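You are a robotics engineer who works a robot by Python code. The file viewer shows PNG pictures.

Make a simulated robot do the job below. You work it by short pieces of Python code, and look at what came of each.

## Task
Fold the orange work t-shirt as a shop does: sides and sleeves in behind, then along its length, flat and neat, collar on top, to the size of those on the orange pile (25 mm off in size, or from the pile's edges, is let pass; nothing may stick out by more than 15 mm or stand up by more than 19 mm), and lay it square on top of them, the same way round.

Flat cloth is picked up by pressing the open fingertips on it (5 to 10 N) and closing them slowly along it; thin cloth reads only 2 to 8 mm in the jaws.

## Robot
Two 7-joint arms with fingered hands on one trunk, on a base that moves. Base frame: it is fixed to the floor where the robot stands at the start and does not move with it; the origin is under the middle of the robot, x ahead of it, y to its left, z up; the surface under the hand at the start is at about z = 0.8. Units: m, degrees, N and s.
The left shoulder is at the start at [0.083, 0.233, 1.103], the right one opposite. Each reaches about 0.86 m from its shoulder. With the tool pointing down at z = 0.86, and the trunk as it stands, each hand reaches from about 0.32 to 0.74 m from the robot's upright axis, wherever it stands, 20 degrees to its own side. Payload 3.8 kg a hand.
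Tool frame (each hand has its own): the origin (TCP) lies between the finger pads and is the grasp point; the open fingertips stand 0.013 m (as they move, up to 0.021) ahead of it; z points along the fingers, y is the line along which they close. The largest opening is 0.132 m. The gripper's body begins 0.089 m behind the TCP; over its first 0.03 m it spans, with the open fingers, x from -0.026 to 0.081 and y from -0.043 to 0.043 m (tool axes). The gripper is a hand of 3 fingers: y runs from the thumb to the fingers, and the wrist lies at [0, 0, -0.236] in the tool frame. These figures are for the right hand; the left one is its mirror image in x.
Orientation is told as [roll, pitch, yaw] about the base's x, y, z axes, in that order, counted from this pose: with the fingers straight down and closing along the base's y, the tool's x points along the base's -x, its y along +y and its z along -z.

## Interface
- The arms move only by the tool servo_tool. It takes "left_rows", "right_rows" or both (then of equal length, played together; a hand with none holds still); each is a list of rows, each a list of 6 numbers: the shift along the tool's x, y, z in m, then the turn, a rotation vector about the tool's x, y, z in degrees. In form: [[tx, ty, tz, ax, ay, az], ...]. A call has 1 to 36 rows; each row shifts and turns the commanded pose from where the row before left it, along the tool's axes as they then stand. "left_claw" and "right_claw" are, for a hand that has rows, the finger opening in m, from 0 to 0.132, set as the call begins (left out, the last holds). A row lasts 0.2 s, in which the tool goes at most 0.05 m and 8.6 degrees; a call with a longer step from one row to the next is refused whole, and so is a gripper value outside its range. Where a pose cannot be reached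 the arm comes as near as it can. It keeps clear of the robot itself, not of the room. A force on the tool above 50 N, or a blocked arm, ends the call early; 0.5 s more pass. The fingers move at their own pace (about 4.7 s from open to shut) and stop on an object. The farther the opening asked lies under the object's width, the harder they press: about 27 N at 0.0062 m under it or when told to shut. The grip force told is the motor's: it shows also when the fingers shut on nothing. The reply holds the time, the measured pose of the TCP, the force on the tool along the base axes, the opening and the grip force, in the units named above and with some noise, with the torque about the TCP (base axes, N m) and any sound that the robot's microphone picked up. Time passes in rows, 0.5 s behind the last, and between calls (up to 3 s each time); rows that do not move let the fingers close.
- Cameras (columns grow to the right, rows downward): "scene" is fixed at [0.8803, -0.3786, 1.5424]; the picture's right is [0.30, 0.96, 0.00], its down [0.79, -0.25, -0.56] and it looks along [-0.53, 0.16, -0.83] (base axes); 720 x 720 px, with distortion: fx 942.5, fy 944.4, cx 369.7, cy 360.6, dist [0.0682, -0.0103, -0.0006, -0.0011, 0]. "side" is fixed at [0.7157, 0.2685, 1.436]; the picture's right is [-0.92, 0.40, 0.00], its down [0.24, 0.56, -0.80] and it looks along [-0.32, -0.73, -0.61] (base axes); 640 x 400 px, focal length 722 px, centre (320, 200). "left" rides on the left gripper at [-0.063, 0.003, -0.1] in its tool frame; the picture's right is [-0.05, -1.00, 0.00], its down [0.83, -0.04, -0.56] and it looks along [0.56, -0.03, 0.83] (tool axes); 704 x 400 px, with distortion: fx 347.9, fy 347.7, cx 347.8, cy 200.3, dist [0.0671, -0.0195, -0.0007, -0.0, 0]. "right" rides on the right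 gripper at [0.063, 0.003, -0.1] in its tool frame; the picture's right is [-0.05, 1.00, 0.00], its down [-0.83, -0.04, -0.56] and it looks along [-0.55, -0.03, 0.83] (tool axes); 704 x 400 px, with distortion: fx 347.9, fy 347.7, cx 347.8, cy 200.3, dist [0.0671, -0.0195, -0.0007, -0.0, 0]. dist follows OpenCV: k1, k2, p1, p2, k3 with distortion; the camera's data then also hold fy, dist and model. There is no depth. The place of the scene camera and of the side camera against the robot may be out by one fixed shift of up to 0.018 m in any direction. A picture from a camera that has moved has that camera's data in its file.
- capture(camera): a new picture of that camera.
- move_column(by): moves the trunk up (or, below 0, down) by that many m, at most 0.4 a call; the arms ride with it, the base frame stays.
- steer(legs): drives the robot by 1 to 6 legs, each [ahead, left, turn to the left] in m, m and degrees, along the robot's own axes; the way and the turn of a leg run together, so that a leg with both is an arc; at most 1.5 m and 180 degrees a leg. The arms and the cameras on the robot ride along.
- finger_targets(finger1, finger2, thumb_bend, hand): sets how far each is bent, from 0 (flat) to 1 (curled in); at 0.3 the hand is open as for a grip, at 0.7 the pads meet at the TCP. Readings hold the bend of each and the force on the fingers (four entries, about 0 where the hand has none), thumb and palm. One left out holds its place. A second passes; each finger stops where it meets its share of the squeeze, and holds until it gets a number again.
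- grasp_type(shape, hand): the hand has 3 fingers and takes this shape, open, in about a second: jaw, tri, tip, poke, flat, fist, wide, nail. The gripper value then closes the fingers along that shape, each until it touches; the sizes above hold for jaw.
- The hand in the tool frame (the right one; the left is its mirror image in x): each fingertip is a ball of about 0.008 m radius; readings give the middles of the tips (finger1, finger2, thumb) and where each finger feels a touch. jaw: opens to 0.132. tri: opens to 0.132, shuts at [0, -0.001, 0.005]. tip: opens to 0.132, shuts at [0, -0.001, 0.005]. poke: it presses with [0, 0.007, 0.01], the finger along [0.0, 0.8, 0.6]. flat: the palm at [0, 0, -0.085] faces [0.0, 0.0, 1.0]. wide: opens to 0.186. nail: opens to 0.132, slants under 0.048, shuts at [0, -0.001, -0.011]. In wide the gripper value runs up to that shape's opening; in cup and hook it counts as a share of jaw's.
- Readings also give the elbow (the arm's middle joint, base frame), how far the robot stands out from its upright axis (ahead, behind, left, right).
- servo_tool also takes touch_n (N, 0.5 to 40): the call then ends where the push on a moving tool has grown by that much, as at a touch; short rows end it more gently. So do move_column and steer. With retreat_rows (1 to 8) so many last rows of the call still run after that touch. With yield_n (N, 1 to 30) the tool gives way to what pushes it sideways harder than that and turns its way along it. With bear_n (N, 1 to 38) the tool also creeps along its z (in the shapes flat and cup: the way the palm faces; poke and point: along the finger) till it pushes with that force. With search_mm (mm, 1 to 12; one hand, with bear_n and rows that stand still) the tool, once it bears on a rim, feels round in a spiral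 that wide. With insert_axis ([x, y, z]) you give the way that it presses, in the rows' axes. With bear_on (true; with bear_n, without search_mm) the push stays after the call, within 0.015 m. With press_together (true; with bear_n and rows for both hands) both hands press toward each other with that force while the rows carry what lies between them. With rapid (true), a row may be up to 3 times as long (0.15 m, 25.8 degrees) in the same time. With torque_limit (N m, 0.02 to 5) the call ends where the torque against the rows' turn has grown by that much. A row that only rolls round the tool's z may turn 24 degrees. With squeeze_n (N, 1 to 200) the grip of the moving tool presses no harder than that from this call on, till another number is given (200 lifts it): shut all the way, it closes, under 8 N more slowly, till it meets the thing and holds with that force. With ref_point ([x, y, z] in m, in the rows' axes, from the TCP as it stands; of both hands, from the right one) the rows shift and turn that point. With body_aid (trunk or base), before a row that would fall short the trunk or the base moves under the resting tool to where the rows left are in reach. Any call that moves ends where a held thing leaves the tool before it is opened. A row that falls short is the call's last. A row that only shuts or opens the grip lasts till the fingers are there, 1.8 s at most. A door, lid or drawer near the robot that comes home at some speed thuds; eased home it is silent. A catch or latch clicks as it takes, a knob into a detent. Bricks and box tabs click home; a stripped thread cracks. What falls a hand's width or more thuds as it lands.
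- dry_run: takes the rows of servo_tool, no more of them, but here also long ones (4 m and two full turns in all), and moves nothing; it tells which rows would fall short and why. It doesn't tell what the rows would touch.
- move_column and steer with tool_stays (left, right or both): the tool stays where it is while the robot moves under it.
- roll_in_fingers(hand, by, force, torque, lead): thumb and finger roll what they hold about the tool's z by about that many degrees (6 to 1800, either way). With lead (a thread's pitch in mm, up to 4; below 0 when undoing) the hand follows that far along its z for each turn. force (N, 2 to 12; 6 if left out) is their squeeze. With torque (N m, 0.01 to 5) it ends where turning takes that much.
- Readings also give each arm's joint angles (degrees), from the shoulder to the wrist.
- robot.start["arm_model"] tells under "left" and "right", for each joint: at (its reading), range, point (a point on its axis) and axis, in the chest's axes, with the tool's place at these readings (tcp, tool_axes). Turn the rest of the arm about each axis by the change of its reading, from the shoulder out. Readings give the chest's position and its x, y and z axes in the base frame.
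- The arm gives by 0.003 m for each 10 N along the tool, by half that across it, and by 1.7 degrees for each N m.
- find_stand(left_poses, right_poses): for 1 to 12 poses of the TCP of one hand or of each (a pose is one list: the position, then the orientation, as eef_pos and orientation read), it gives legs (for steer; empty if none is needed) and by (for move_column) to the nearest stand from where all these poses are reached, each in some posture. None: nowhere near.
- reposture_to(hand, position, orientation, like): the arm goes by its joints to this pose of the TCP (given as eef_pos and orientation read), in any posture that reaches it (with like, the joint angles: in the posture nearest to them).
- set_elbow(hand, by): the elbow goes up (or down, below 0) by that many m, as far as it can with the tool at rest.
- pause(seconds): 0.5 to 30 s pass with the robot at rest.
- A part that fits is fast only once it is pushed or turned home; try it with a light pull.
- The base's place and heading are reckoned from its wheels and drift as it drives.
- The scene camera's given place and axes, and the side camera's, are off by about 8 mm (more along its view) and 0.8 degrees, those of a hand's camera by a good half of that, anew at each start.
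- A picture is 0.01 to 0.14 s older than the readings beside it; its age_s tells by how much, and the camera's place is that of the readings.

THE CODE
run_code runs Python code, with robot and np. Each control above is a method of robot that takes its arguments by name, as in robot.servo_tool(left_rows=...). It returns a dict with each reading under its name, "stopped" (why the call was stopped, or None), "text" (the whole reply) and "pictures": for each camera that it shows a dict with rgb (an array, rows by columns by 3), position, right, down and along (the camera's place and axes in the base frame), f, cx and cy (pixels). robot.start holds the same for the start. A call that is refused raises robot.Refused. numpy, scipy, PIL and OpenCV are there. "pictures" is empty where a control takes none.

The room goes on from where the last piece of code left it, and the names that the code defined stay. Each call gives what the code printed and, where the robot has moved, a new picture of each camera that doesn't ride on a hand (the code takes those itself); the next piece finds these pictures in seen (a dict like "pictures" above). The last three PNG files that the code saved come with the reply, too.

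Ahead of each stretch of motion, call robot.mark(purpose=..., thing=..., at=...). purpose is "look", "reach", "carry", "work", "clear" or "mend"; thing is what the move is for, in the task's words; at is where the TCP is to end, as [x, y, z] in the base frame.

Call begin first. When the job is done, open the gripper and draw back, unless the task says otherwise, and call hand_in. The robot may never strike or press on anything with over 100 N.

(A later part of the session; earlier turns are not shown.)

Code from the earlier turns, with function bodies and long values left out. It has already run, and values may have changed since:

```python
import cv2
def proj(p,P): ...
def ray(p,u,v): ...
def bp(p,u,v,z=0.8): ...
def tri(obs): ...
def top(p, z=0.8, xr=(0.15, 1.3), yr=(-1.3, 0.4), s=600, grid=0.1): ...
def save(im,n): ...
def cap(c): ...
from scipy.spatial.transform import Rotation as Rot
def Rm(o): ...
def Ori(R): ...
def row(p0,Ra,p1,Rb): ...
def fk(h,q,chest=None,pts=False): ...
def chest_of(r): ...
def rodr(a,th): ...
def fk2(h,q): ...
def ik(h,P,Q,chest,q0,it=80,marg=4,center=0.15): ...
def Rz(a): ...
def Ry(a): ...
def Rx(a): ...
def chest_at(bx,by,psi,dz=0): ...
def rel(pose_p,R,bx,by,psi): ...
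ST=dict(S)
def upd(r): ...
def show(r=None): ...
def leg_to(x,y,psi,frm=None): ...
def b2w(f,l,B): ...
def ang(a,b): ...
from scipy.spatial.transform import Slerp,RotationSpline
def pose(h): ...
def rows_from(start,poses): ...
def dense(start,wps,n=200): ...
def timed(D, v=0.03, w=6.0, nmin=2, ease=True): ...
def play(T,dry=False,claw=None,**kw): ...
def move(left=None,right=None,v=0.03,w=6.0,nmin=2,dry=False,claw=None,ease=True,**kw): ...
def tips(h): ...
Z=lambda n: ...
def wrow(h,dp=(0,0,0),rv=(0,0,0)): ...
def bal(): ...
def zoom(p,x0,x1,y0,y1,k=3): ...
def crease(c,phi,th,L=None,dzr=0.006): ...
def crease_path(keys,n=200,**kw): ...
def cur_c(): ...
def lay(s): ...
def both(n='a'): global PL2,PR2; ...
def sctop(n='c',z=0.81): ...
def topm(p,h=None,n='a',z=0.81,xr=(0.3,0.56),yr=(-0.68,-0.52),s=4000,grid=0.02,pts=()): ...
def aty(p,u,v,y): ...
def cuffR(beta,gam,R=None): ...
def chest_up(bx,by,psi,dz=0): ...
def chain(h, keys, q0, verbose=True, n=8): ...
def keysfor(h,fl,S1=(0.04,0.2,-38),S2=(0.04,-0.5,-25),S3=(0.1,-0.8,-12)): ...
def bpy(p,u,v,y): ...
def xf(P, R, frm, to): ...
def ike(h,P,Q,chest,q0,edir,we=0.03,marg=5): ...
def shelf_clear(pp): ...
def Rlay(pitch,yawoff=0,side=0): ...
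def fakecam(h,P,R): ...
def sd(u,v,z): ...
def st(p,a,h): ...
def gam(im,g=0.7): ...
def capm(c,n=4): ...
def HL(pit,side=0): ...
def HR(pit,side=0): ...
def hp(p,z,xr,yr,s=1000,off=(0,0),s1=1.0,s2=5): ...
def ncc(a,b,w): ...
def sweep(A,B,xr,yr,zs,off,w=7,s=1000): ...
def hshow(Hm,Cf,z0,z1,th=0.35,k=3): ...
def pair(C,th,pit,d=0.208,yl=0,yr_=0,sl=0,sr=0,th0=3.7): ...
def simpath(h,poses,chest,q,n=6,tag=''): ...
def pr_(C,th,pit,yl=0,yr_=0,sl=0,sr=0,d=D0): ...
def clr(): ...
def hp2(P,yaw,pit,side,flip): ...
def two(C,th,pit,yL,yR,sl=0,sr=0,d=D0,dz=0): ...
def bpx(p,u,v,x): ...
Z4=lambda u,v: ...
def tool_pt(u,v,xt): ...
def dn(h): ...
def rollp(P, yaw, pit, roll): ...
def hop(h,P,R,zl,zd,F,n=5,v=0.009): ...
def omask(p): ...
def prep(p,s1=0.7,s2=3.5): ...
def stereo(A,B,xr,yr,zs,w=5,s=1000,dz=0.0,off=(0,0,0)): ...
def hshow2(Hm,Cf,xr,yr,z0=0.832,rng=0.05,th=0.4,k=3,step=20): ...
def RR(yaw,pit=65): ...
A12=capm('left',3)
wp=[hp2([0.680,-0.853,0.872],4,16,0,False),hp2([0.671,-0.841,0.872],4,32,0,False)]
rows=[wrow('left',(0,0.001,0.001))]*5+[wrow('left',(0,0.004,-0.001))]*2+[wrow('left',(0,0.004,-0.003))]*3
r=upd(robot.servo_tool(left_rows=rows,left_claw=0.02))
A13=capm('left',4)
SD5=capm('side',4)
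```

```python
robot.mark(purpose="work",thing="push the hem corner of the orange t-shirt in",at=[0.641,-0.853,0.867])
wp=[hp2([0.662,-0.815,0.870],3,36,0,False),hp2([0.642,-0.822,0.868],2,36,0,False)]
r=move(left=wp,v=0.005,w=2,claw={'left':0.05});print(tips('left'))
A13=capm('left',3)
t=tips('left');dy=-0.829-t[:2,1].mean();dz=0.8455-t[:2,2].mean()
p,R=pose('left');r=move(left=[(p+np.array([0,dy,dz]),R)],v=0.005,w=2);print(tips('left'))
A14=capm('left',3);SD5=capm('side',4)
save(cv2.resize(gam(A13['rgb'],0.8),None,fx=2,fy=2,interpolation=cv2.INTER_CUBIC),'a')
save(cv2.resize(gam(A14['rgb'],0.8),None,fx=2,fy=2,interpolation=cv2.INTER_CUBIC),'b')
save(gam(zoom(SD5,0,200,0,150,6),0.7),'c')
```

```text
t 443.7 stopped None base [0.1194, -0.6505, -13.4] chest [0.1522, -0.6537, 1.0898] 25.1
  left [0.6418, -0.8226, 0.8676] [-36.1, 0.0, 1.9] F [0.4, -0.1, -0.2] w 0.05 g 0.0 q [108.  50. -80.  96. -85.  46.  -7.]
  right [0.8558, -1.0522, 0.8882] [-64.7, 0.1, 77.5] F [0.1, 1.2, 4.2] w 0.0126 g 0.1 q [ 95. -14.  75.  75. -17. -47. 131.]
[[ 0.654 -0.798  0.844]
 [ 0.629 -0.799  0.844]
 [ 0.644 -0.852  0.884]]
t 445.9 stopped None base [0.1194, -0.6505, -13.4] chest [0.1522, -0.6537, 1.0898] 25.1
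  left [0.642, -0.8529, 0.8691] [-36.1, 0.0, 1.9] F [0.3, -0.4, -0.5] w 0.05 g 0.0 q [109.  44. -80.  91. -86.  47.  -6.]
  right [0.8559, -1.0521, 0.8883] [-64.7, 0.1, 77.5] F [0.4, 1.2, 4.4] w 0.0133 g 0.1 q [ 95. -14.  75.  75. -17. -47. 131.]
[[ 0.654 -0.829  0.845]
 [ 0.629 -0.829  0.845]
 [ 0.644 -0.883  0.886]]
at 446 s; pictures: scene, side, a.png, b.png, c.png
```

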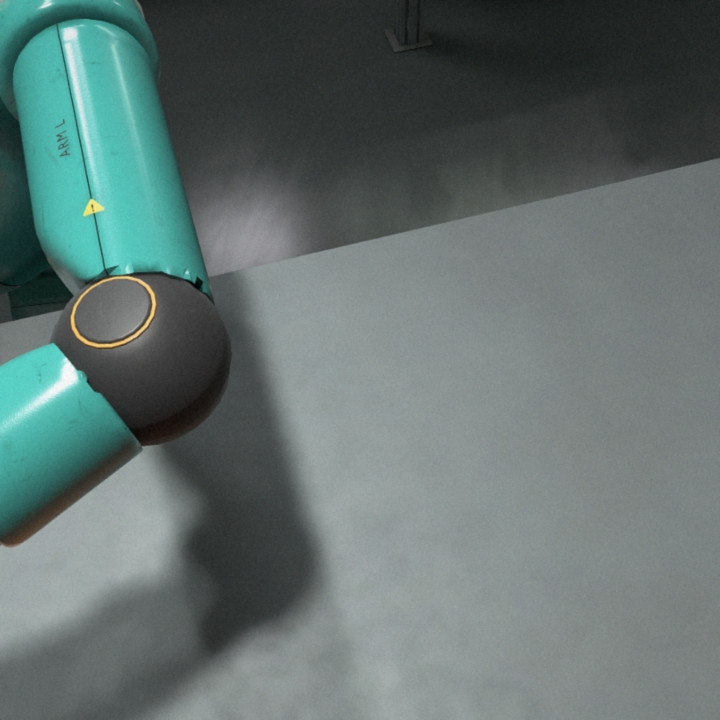

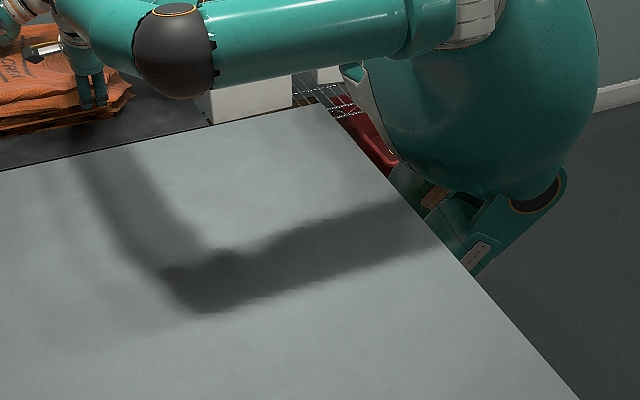

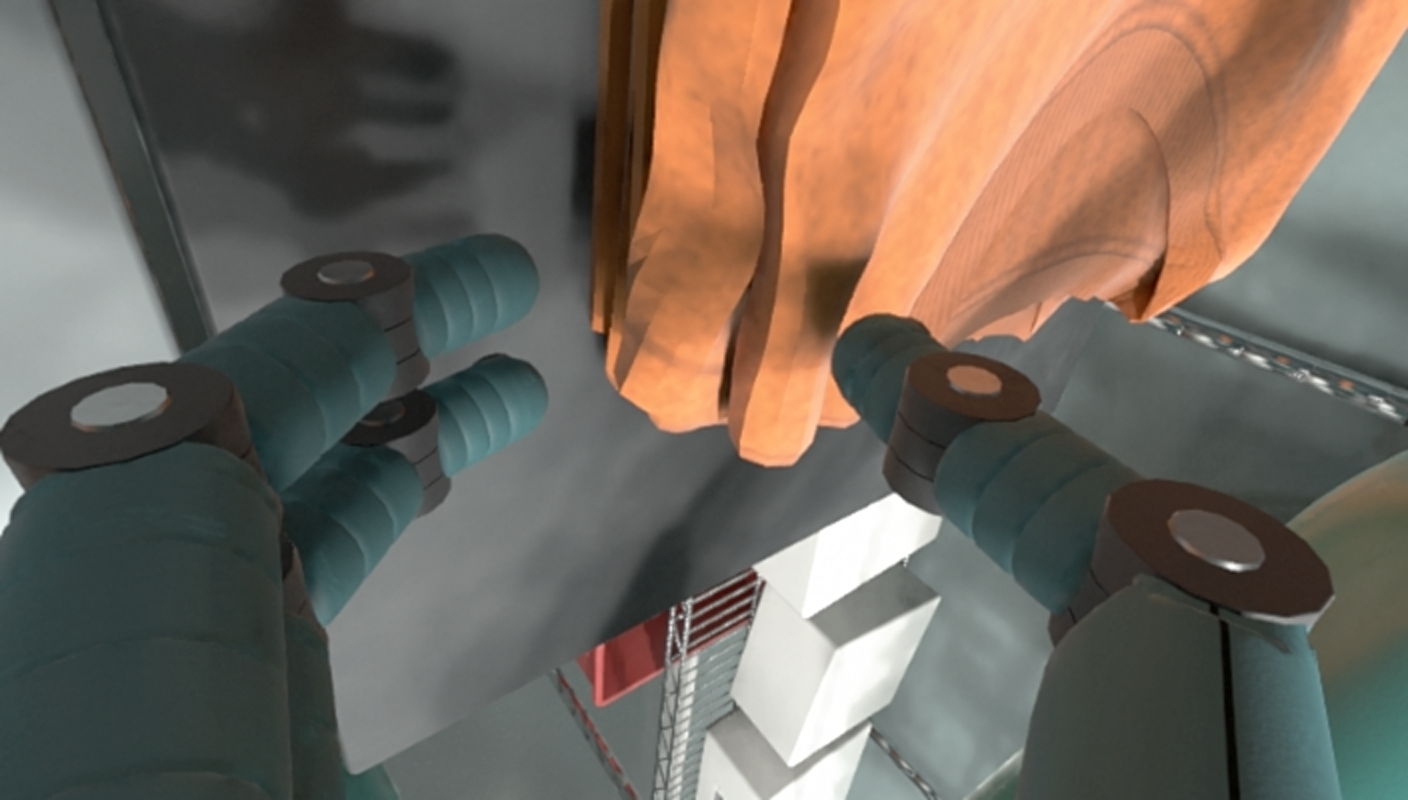

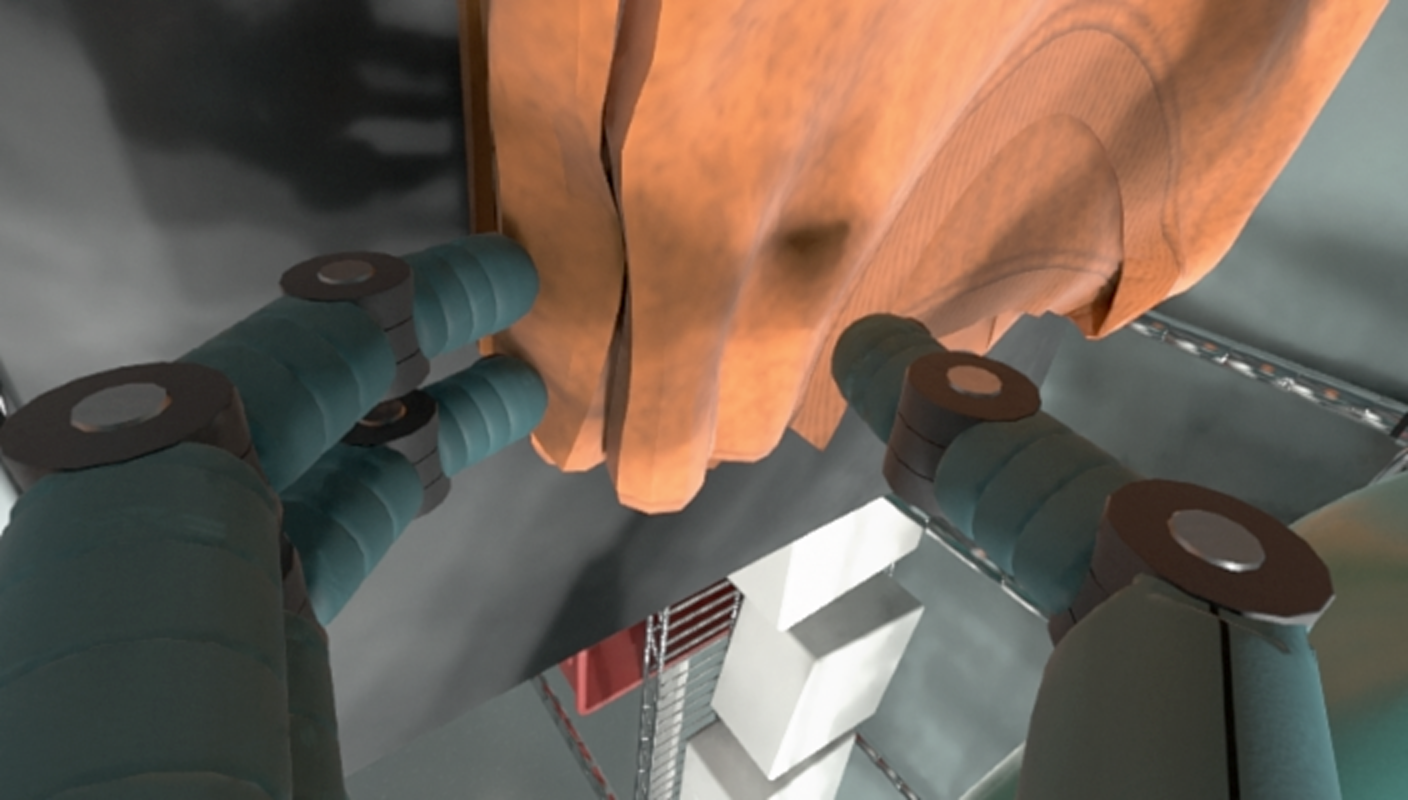

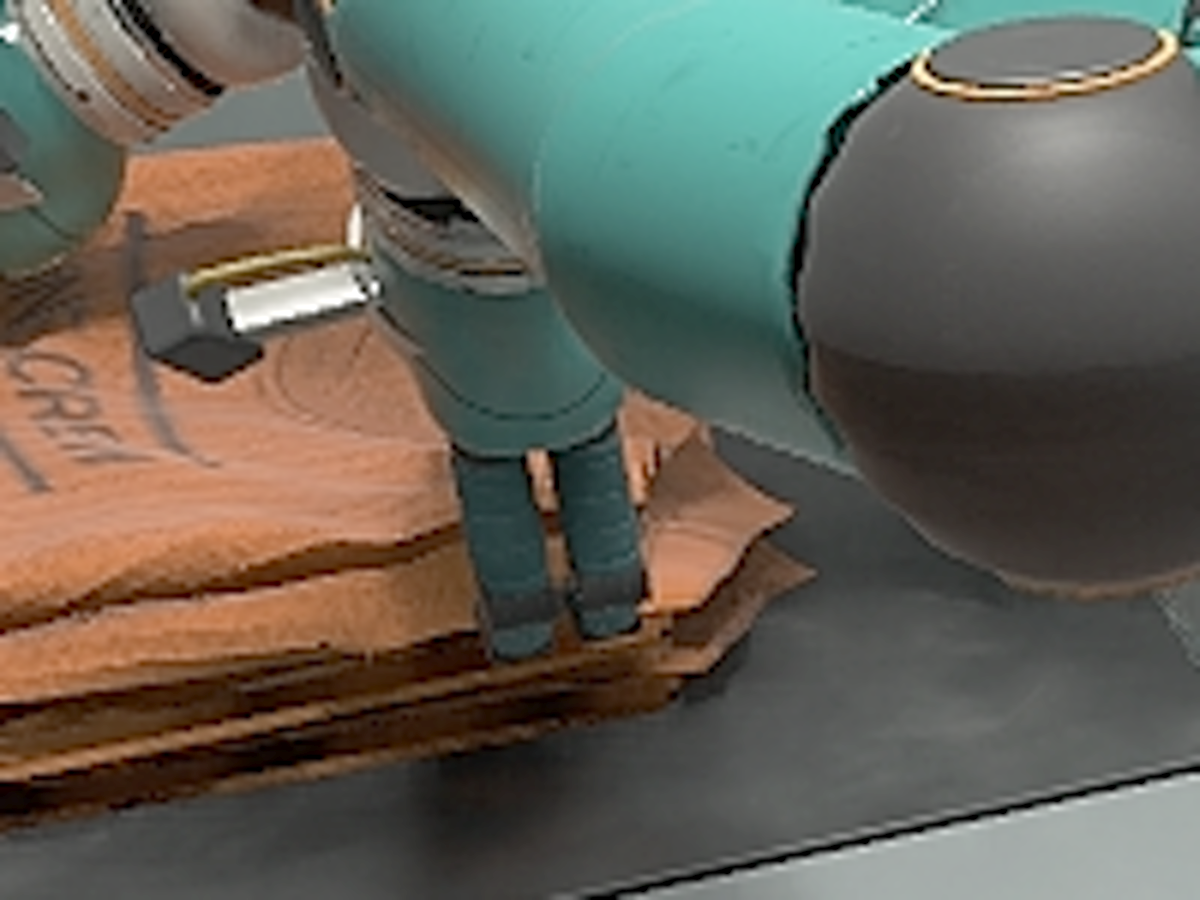

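```python
wp=[hp2([0.642,-0.842,0.875],2,36,0,False),hp2([0.638,-0.85,0.91],4,46,0,False),hp2([0.632,-0.895,0.918],6,63,0,False),hp2([0.632,-0.902,0.908],6,64,0,False)]
seq=[(0.632,-0.888,6),(0.675,-0.89,10),(0.72,-0.89,18),(0.765,-0.888,28),(0.812,-0.886,40),(0.86,-0.884,52)]
simpath('left',[pose('left')]+wp+[hp2([x,y,0.877],yw,64,0,False) for x,y,yw in seq],chest_of(ST),np.array(ST['left_joint angles']))
r=move(left=wp,v=0.012,w=4,dry=True)
if 'every row' in r['text']:
    robot.mark(purpose="work",thing="press the left edge of the orange t-shirt flat",at=[0.632,-0.888,0.877])
    r=move(left=wp,v=0.012,w=4,claw={'left':0.013})
    A15=capm('left',3)
    r=move(left=[hp2([0.632,-0.890,0.883],6,64,0,False)],v=0.006,w=3)
    r=upd(robot.servo_tool(left_rows=Z(6),bear_n=13,insert_axis=dn('left')));show(r)
    A16=capm('left',3);SD5=capm('side',4)
    save(cv2.resize(gam(A15['rgb'],0.8),None,fx=2,fy=2,interpolation=cv2.INTER_CUBIC),'a')
    save(cv2.resize(gam(A16['rgb'],0.8),None,fx=2,fy=2,interpolation=cv2.INTER_CUBIC),'b')
    save(gam(zoom(SD5,0,200,0,150,6),0.7),'c')
```

```text
l0 [109  44 -80  91 -86  47  -6] err 0.000 sw 0.48 elb [ 0.58 -0.42  1.1 ] wr [ 0.64 -0.71  1.06] clear 0.299
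 l1 [108  46 -78  93 -86  48  -6] err 0.000 sw 0.47 elb [ 0.57 -0.41  1.1 ] wr [ 0.64 -0.7   1.07] clear 0.301
 l2 [105  50 -74  99 -90  41  -1] err 0.000 sw 0.45 elb [ 0.57 -0.39  1.09] wr [ 0.63 -0.68  1.07] clear 0.308
 l3 [  97   47  -71  100 -106   25    8] err 0.000 sw 0.44 elb [ 0.57 -0.39  1.04] wr [ 0.61 -0.69  1.03] clear 0.278
 l4 [  95   45  -70   99 -108   24    8] err 0.000 sw 0.45 elb [ 0.57 -0.4   1.03] wr [ 0.61 -0.69  1.01] clear 0.273
 l5 [  90   46  -70   99 -109   22    5] err 0.000 sw 0.45 elb [ 0.56 -0.38  1.01] wr [ 0.61 -0.68  0.98] clear 0.275
 l6 [  91   44  -69   92 -106   22    1] err 0.000 sw 0.47 elb [ 0.56 -0.39  1.01] wr [ 0.64 -0.68  0.98] clear 0.288
 l7 [  89   41  -65   87 -117   25   11] err 0.000 sw 0.49 elb [ 0.56 -0.4   1.  ] wr [ 0.65 -0.69  0.98] clear 0.307
 l8 [  87   36  -58   82 -132   31   22] err 0.000 sw 0.51 elb [ 0.55 -0.42  0.98] wr [ 0.67 -0.7   0.98] clear 0.326
 l9 [  86   30  -52   76 -147   37   33] err 0.000 sw 0.53 elb [ 0.55 -0.45  0.96] wr [ 0.68 -0.72  0.98] clear 0.345
 l10 [  91   25  -55   64 -158   40   47] err 0.000 sw 0.56 elb [ 0.55 -0.49  0.98] wr [ 0.69 -0.75  0.98] clear 0.363
12 rows: every row is in reach []
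t 448.7 stopped None base [0.1194, -0.6505, -13.4] chest [0.1523, -0.6537, 1.0896] 25.1
  left [0.6319, -0.9022, 0.909] [-63.8, -0.1, 6.0] F [0.0, -0.8, -0.3] w 0.0119 g 0.1 q [  99.   46.  -75.   99. -109.   20.   11.]
  right [0.8559, -1.0521, 0.8884] [-64.7, 0.1, 77.5] F [0.5, 1.1, 4.5] w 0.0139 g 0.0 q [ 95. -14.  75.  75. -17. -47. 131.]
t 450.6 stopped None base [0.1194, -0.6505, -13.4] chest [0.1517, -0.6536, 1.091] 25.0
  left [0.6327, -0.8896, 0.8829] [-64.3, 0.0, 6.0] F [0.2, -1.7, -0.8] w 0.0119 g 0.0 q [  96.   47.  -77.   99. -110.   17.   10.]
  right [0.8558, -1.0521, 0.8881] [-64.7, 0.1, 77.5] F [0.1, 1.3, 4.3] w 0.0122 g 0.1 q [ 95. -14.  75.  75. -17. -47. 131.]
t 452.4 stopped None base [0.1194, -0.6505, -13.4] chest [0.1509, -0.6531, 1.091] 24.9
  left [0.6321, -0.8896, 0.8729] [-64.2, -0.1, 6.0] F [-1.0, 1.1, 13.9] w 0.0119 g 0.1 q [  95.   46.  -77.   98. -110.   16.    9.]
  right [0.8554, -1.0518, 0.8886] [-64.8, 0.1, 77.5] F [0.9, 1.2, 4.1] w 0.0133 g 0.0 q [ 95. -14.  75.  75. -17. -47. 131.]
at 452 s; pictures: scene, side, a.png, b.png, c.png
```

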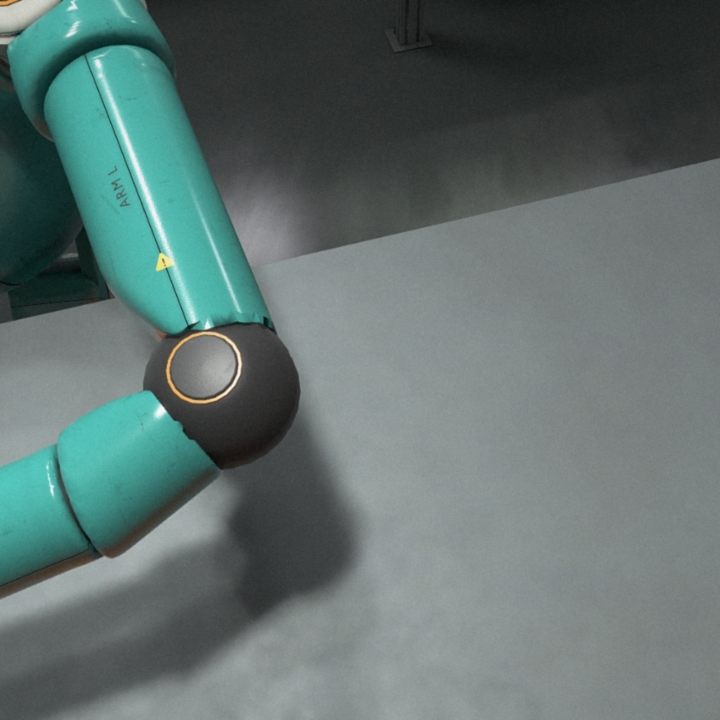

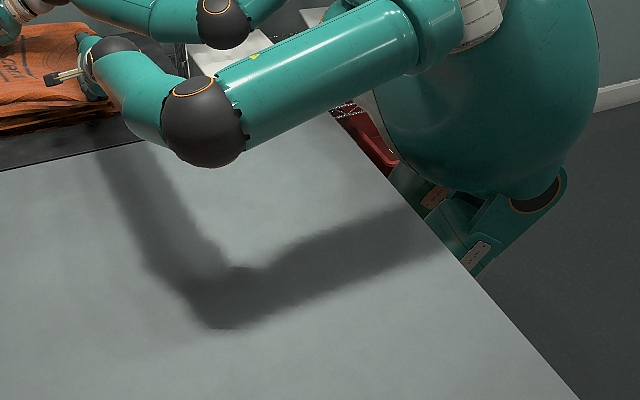

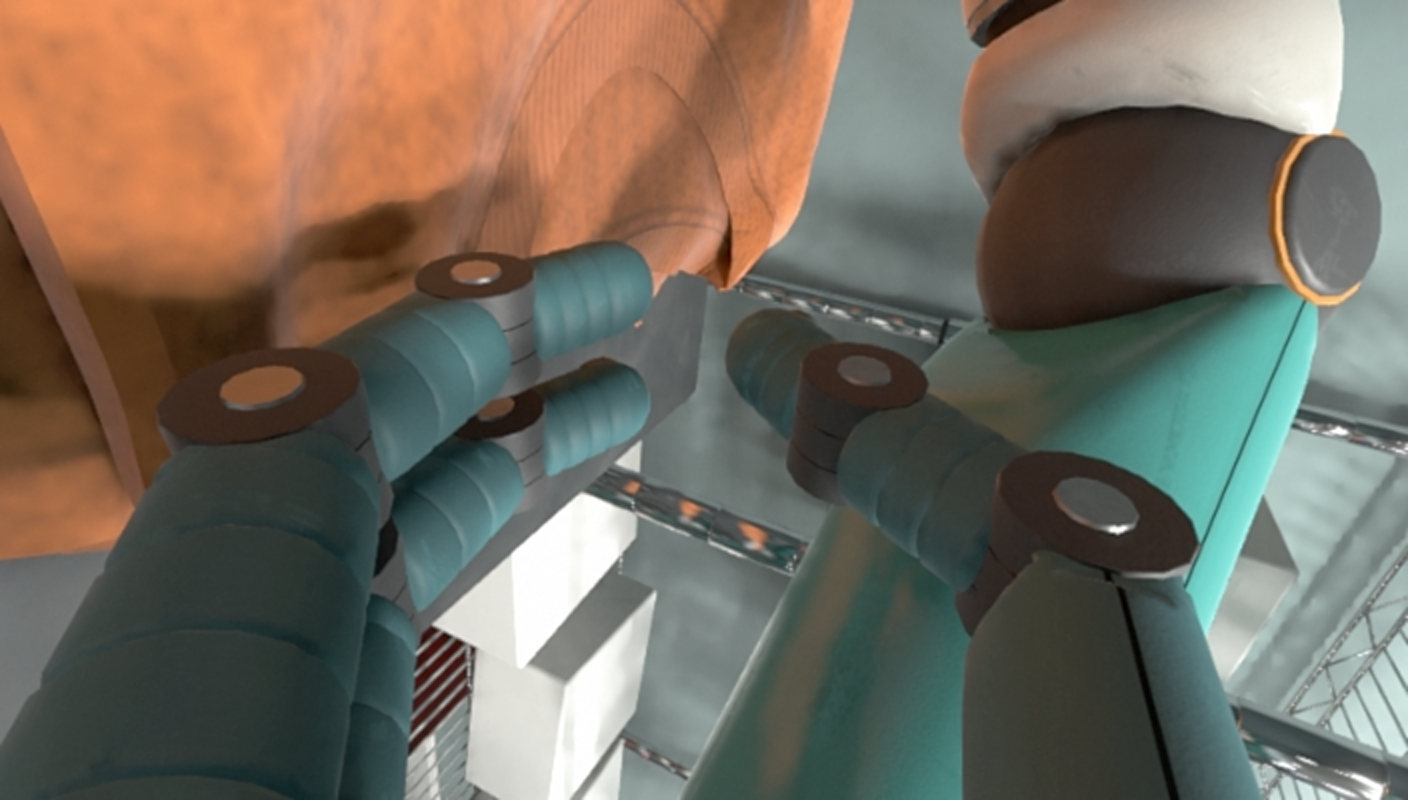

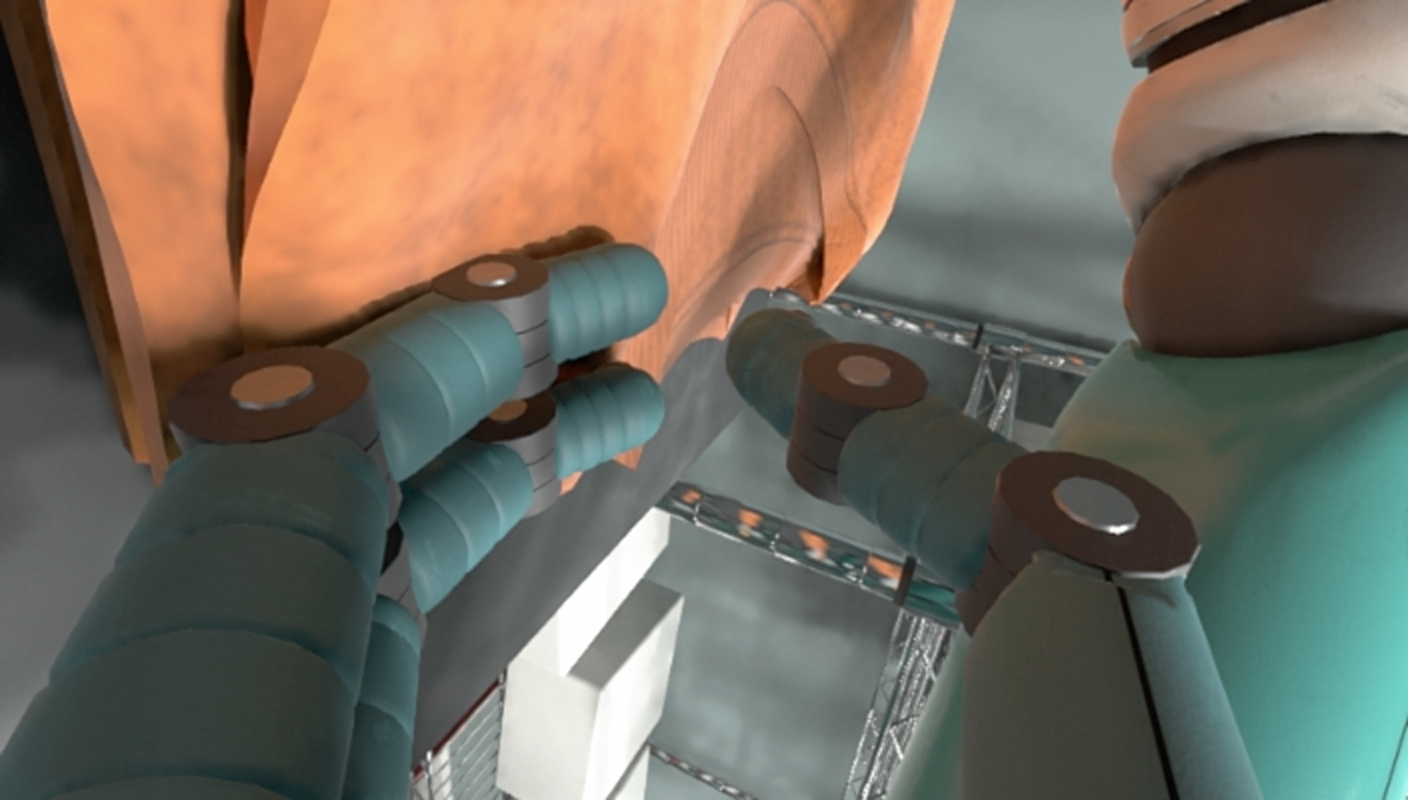

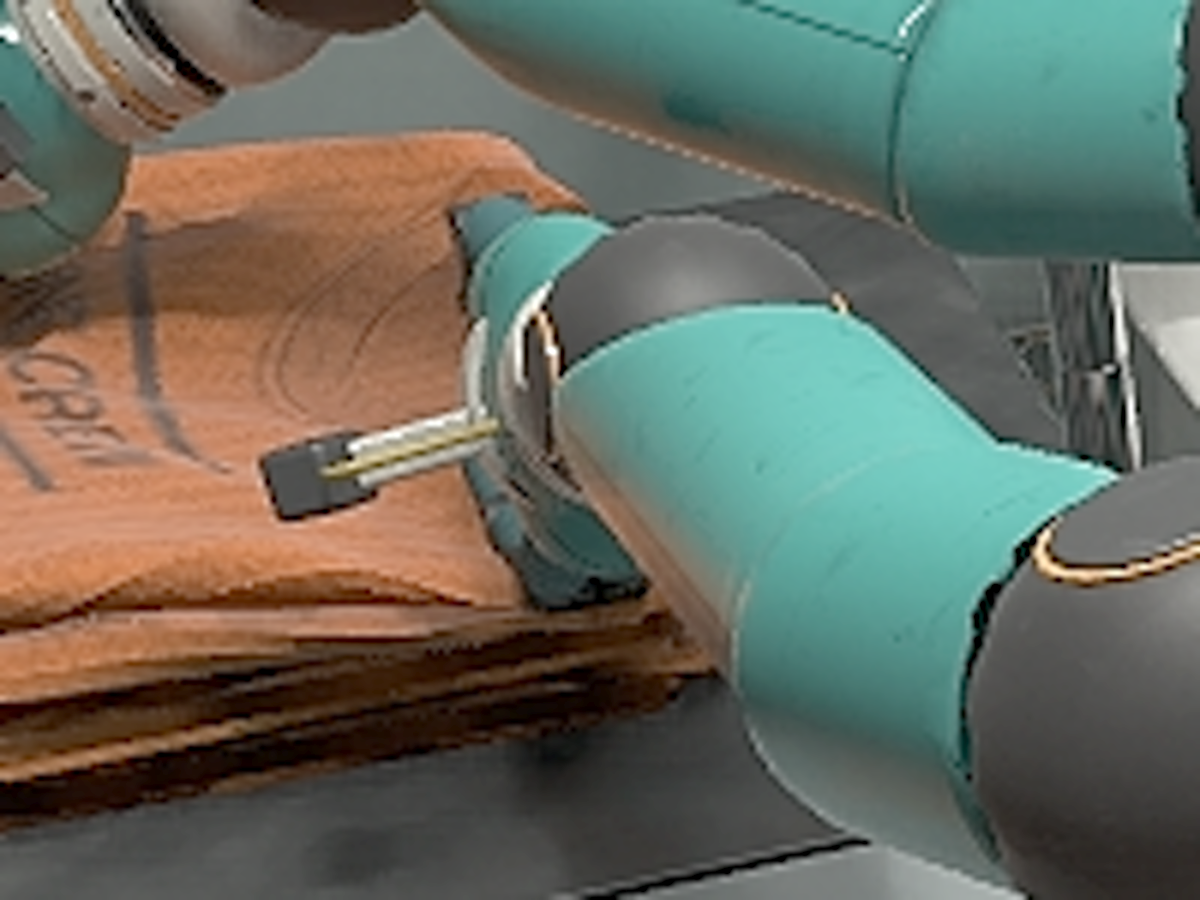

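```python
def pat(h,P,R,drag,zl,zd,F,n=5,v=0.009):
    p0,Rr=pose(h);P=np.array(P,float);S=P-np.array(drag)
    Rm=Slerp([0,1],Rot.from_matrix([Rr,R]))([0.1,0.8]).as_matrix()
    wp=[(np.r_[p0[:2]*0.92+S*0.08,zl-0.004],Rm[0]),(np.r_[p0[:2]*0.15+S*0.85,zl],Rm[1]),(np.r_[S,zl-0.010],R),(np.r_[P,zd],R)]
    T=timed({h:dense(pose(h),wp)},v,4,2,True);rows=rows_from(pose(h),T[h])
    r=robot.dry_run(**{h+'_rows':rows})
    if 'every row' not in r['text']: print(r['text'][:400]);return None
    r=upd(robot.servo_tool(**{h+'_rows':rows}));f0=r[h+'_contact_force']
    if r['stopped']: print('stopped',r['stopped']);return None
    r=upd(robot.servo_tool(**{h+'_rows':Z(n)},bear_n=F,insert_axis=dn(h)))
    print(h,'at',r[h+'_eef_pos'],'F before',f0,'after',r[h+'_contact_force'],r['stopped'],'t',r['time']);return r
ims=[]
robot.mark(purpose="work",thing="press the left edge of the orange t-shirt flat",at=[0.765,-0.888,0.875])
for x,y,yw in [(0.678,-0.888,10),(0.724,-0.888,18),(0.772,-0.888,28)]:
    r=pat('left',(x,y),hp2([0,0,0],yw,64,0,False)[1],(0,0.014),0.908,0.880,13)
    if r is None: break
    ims.append(gam(cap('left')['rgb'],0.8))
save(np.vstack(ims),'a');SD5=capm('side',4);save(gam(zoom(SD5,0,200,0,150,6),0.7),'b')
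```

```text
left at [0.6785, -0.8896, 0.8733] F before [0.1, -3.8, 4.3] after [-0.8, -4.1, 12.9] None t 457.3
left at [0.7235, -0.8882, 0.8727] F before [0.6, -3.9, 4.5] after [1.0, -3.4, 12.3] None t 462.1
left at [0.7721, -0.8876, 0.8717] F before [0.3, -4.2, 4.1] after [1.5, -4.3, 13.6] None t 466.9
at 467 s; pictures: scene, side, a.png, b.png
```

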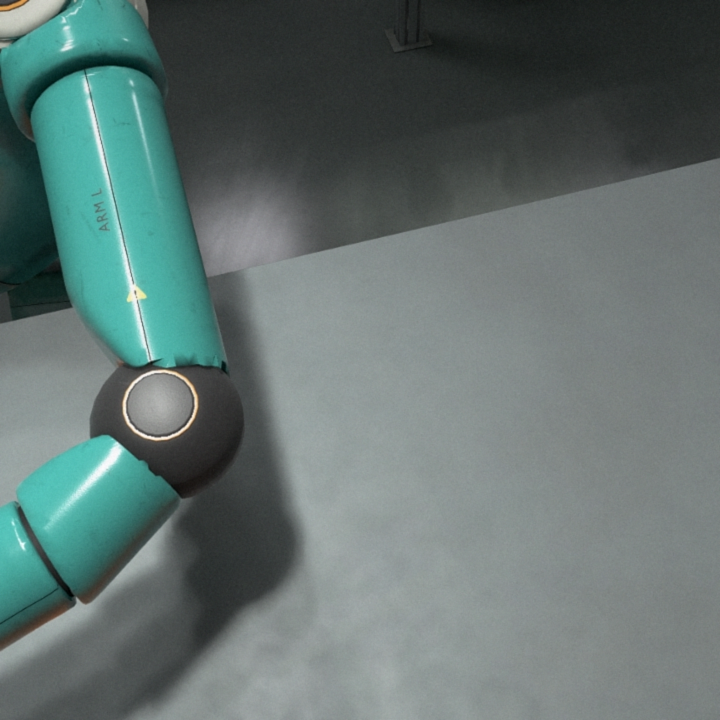

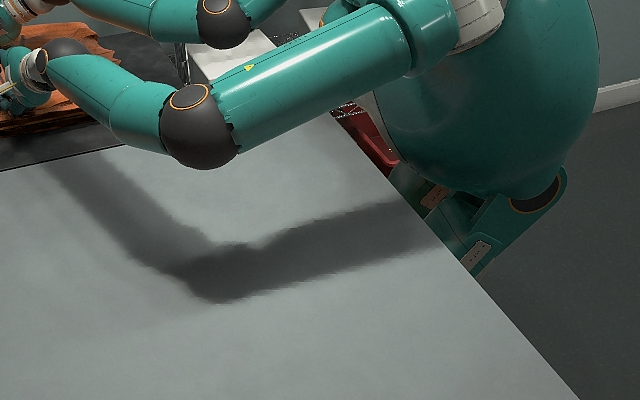

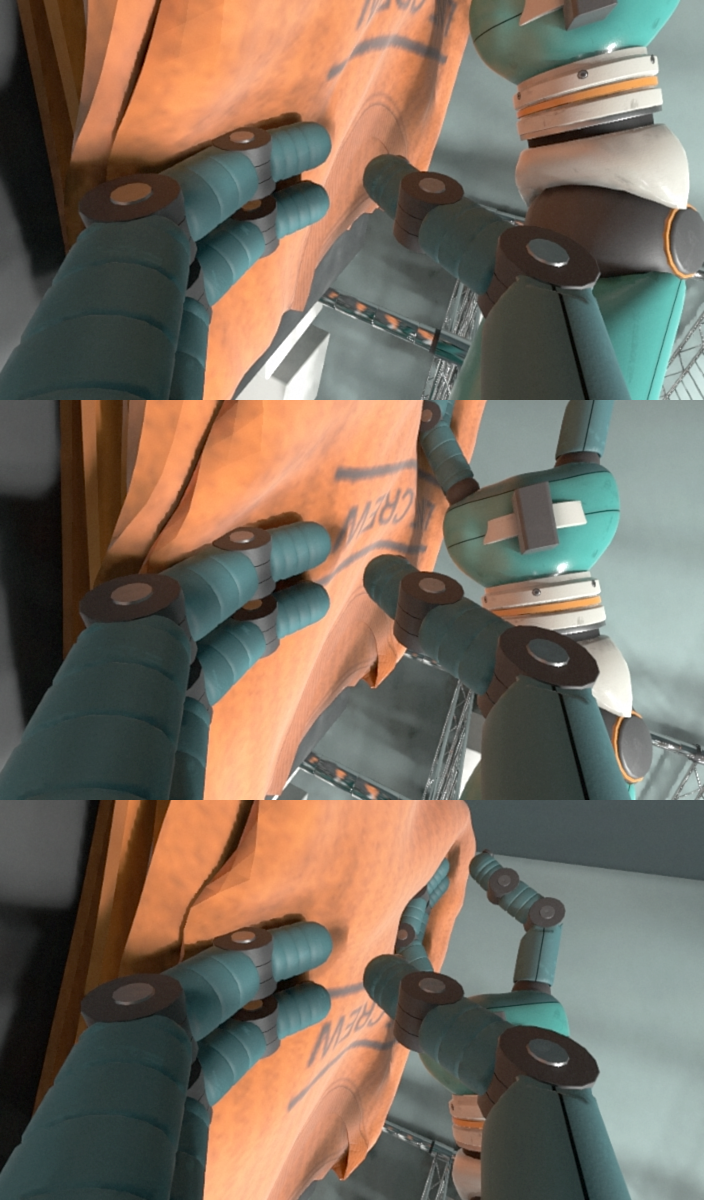

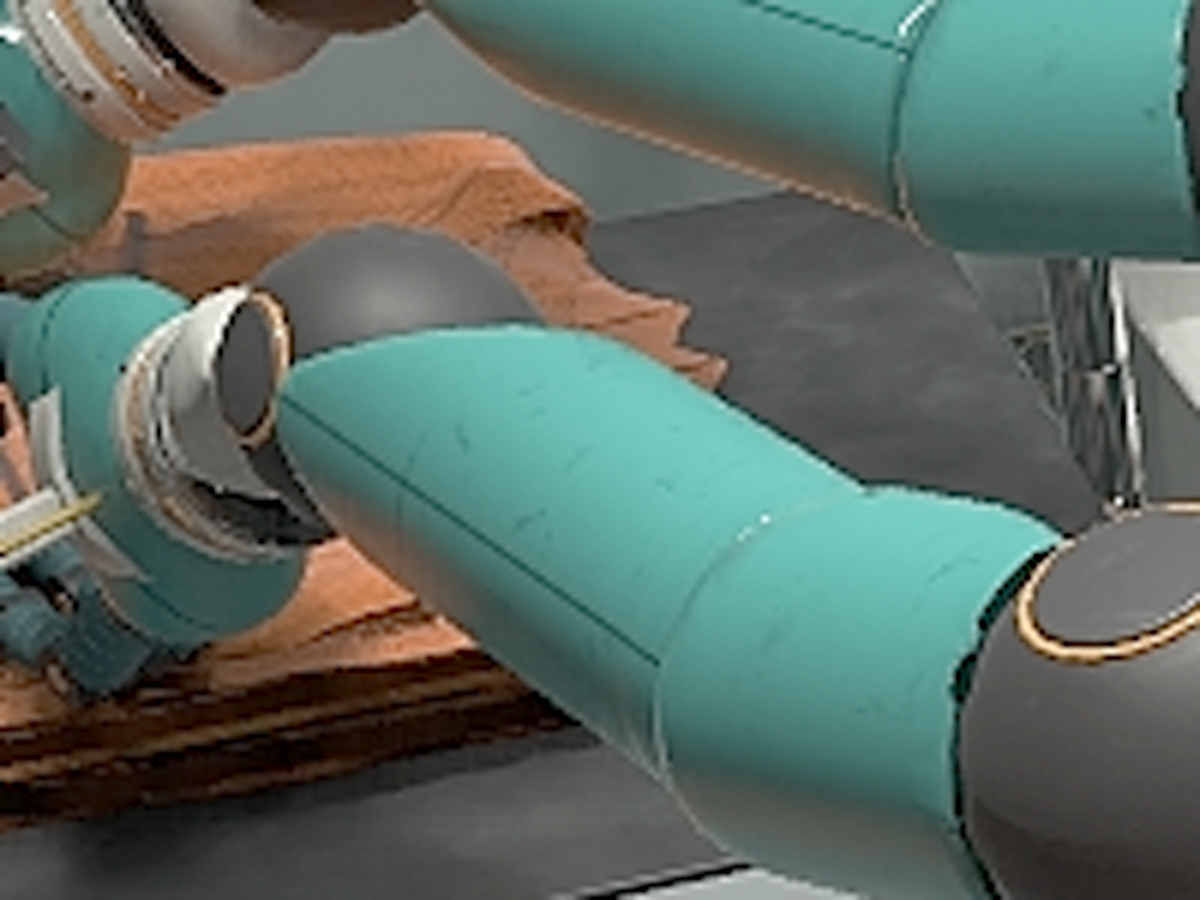

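```python
ims=[]
robot.mark(purpose="work",thing="press the left edge of the orange t-shirt flat",at=[0.87,-0.884,0.873])
for x,y,yw in [(0.822,-0.888,40),(0.872,-0.884,52)]:
    r=pat('left',(x,y),hp2([0,0,0],yw,64,0,False)[1],(0,0.018),0.904,0.881,13)
    if r is None: break
    ims.append(gam(cap('left')['rgb'],0.8))
save(np.vstack(ims),'a');SD5=capm('side',4);save(gam(zoom(SD5,0,200,0,150,6),0.7),'b')
```

```text
left at [0.8216, -0.8879, 0.8724] F before [0.6, -3.3, 3.7] after [0.8, -3.2, 12.5] None t 472.0
left at [0.8724, -0.8835, 0.8713] F before [0.2, -2.7, 3.2] after [0.1, -2.5, 12.5] None t 476.7
at 477 s; pictures: scene, side, a.png, b.png
```

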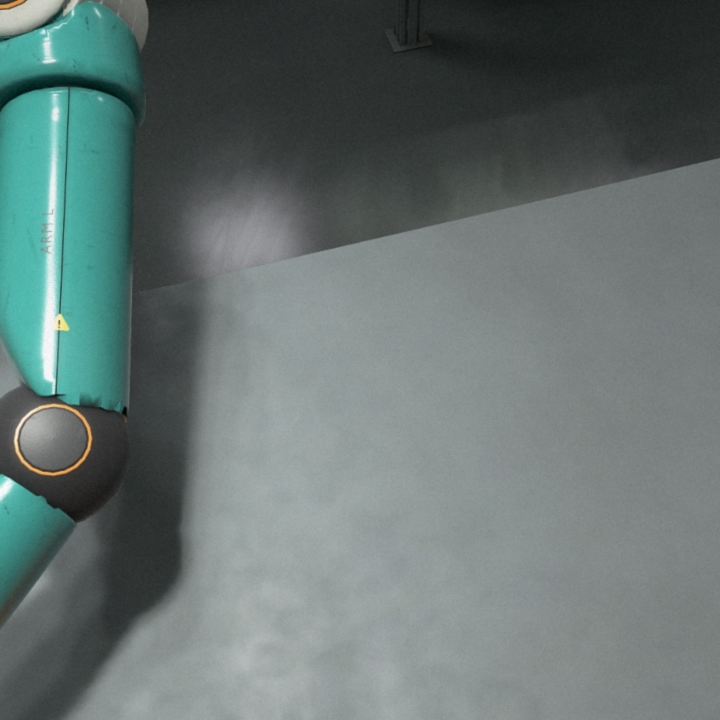

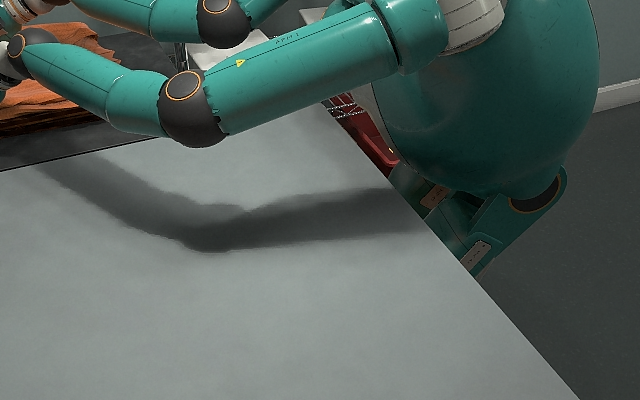

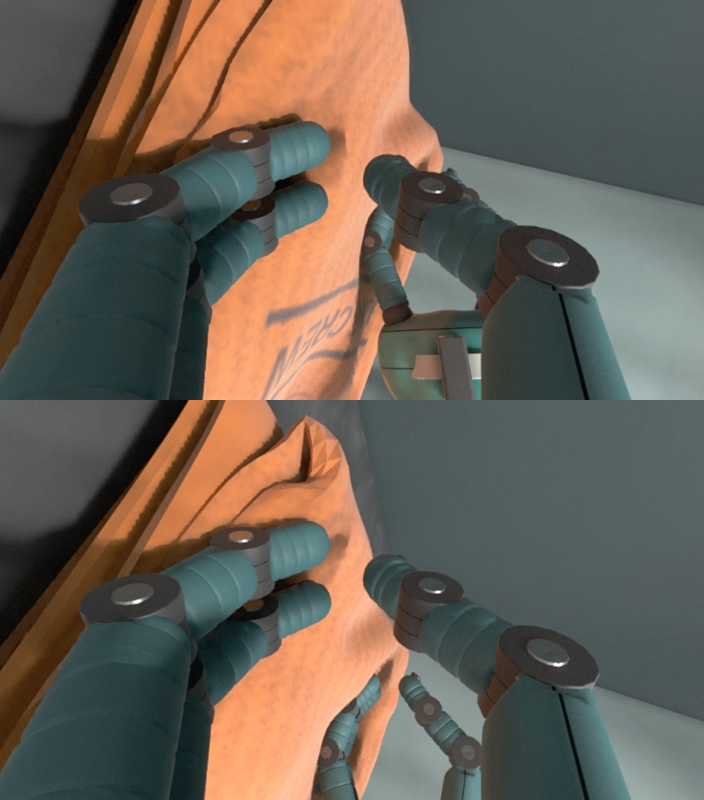

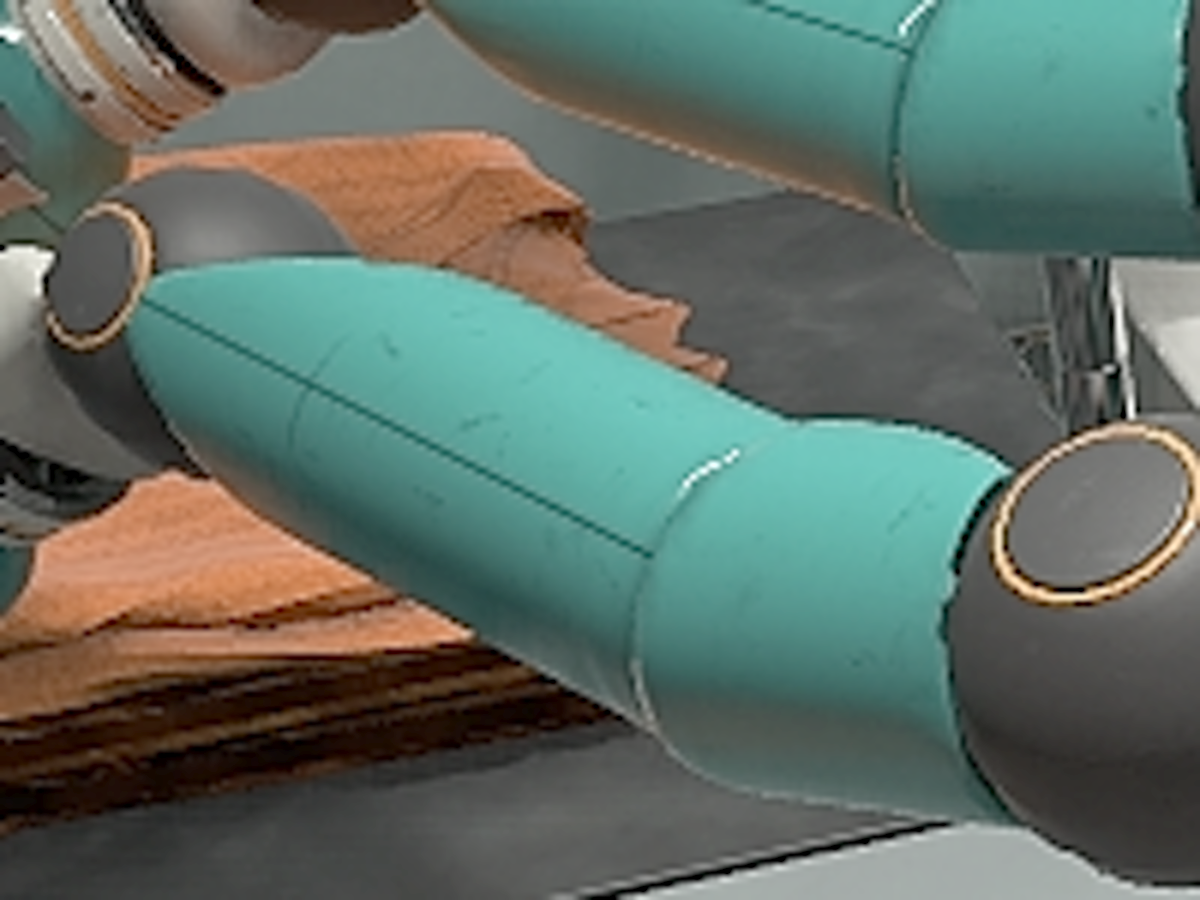

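```python
seqR=[(0.862,-1.112,76),(0.808,-1.114,72),(0.755,-1.116,66),(0.705,-1.118,58)]
simpath('right',[pose('right')]+[(np.array([x,y,0.885]),RR(yw)) for x,y,yw in seqR]+[(np.array([0.66,-1.115,0.88]),RR(56,60))],chest_of(ST),np.array(ST['right_joint angles']))
ims=[]
robot.mark(purpose="work",thing="press the right edge of the orange t-shirt flat",at=[0.808,-1.114,0.886])
for x,y,yw in seqR[:2]:
    r=pat('right',(x,y),RR(yw),(0,-0.004),0.928,0.893,14)
    if r is None: break
    ims.append(gam(capm('right',3)['rgb'],0.6));clr()
save(cv2.resize(np.vstack(ims),None,fx=1.5,fy=1.5),'a');save(gam(capm('left',3)['rgb'],0.8),'b')
```

```text
r0 [ 95 -15  76  75 -17 -47 131] err 0.000 sw 0.53 elb [ 0.42 -0.81  0.96] wr [ 0.65 -1.01  0.99] clear 0.103
 r1 [ 97  -6  81  67 -15 -45 126] err 0.000 sw 0.55 elb [ 0.44 -0.85  0.98] wr [ 0.65 -1.06  0.98] clear 0.103
 r2 [ 97 -14  85  84 -15 -50 123] err 0.000 sw 0.50 elb [ 0.43 -0.81  0.97] wr [ 0.6  -1.05  0.98] clear 0.097
 r3 [ 82 -19  65  97 -16 -55 140] err 0.000 sw 0.45 elb [ 0.39 -0.8   0.91] wr [ 0.56 -1.03  0.98] clear 0.075
 r4 [ 68 -19  48 107 -22 -58 158] err 0.000 sw 0.42 elb [ 0.34 -0.8   0.86] wr [ 0.52 -1.    0.98] clear 0.064
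 r5 [ 64 -19  43 115 -25 -68 161] err 0.000 sw 0.38 elb [ 0.33 -0.8   0.84] wr [ 0.49 -1.    1.  ] clear 0.047
right at [0.8616, -1.1126, 0.8868] F before [0.8, 2.1, 3.6] after [0.2, 2.2, 11.1] None t 482.0
elbow [ 0.435 -0.859  0.966] wrist [ 0.654 -1.061  0.987] clear 0.103
right at [0.8087, -1.1135, 0.8856] F before [0.3, 2.9, 4.7] after [0.2, 3.1, 13.1] None t 487.2
elbow [ 0.417 -0.818  0.946] wrist [ 0.604 -1.048  0.985] clear 0.094
at 487 s; pictures: scene, side, a.png, b.png
```

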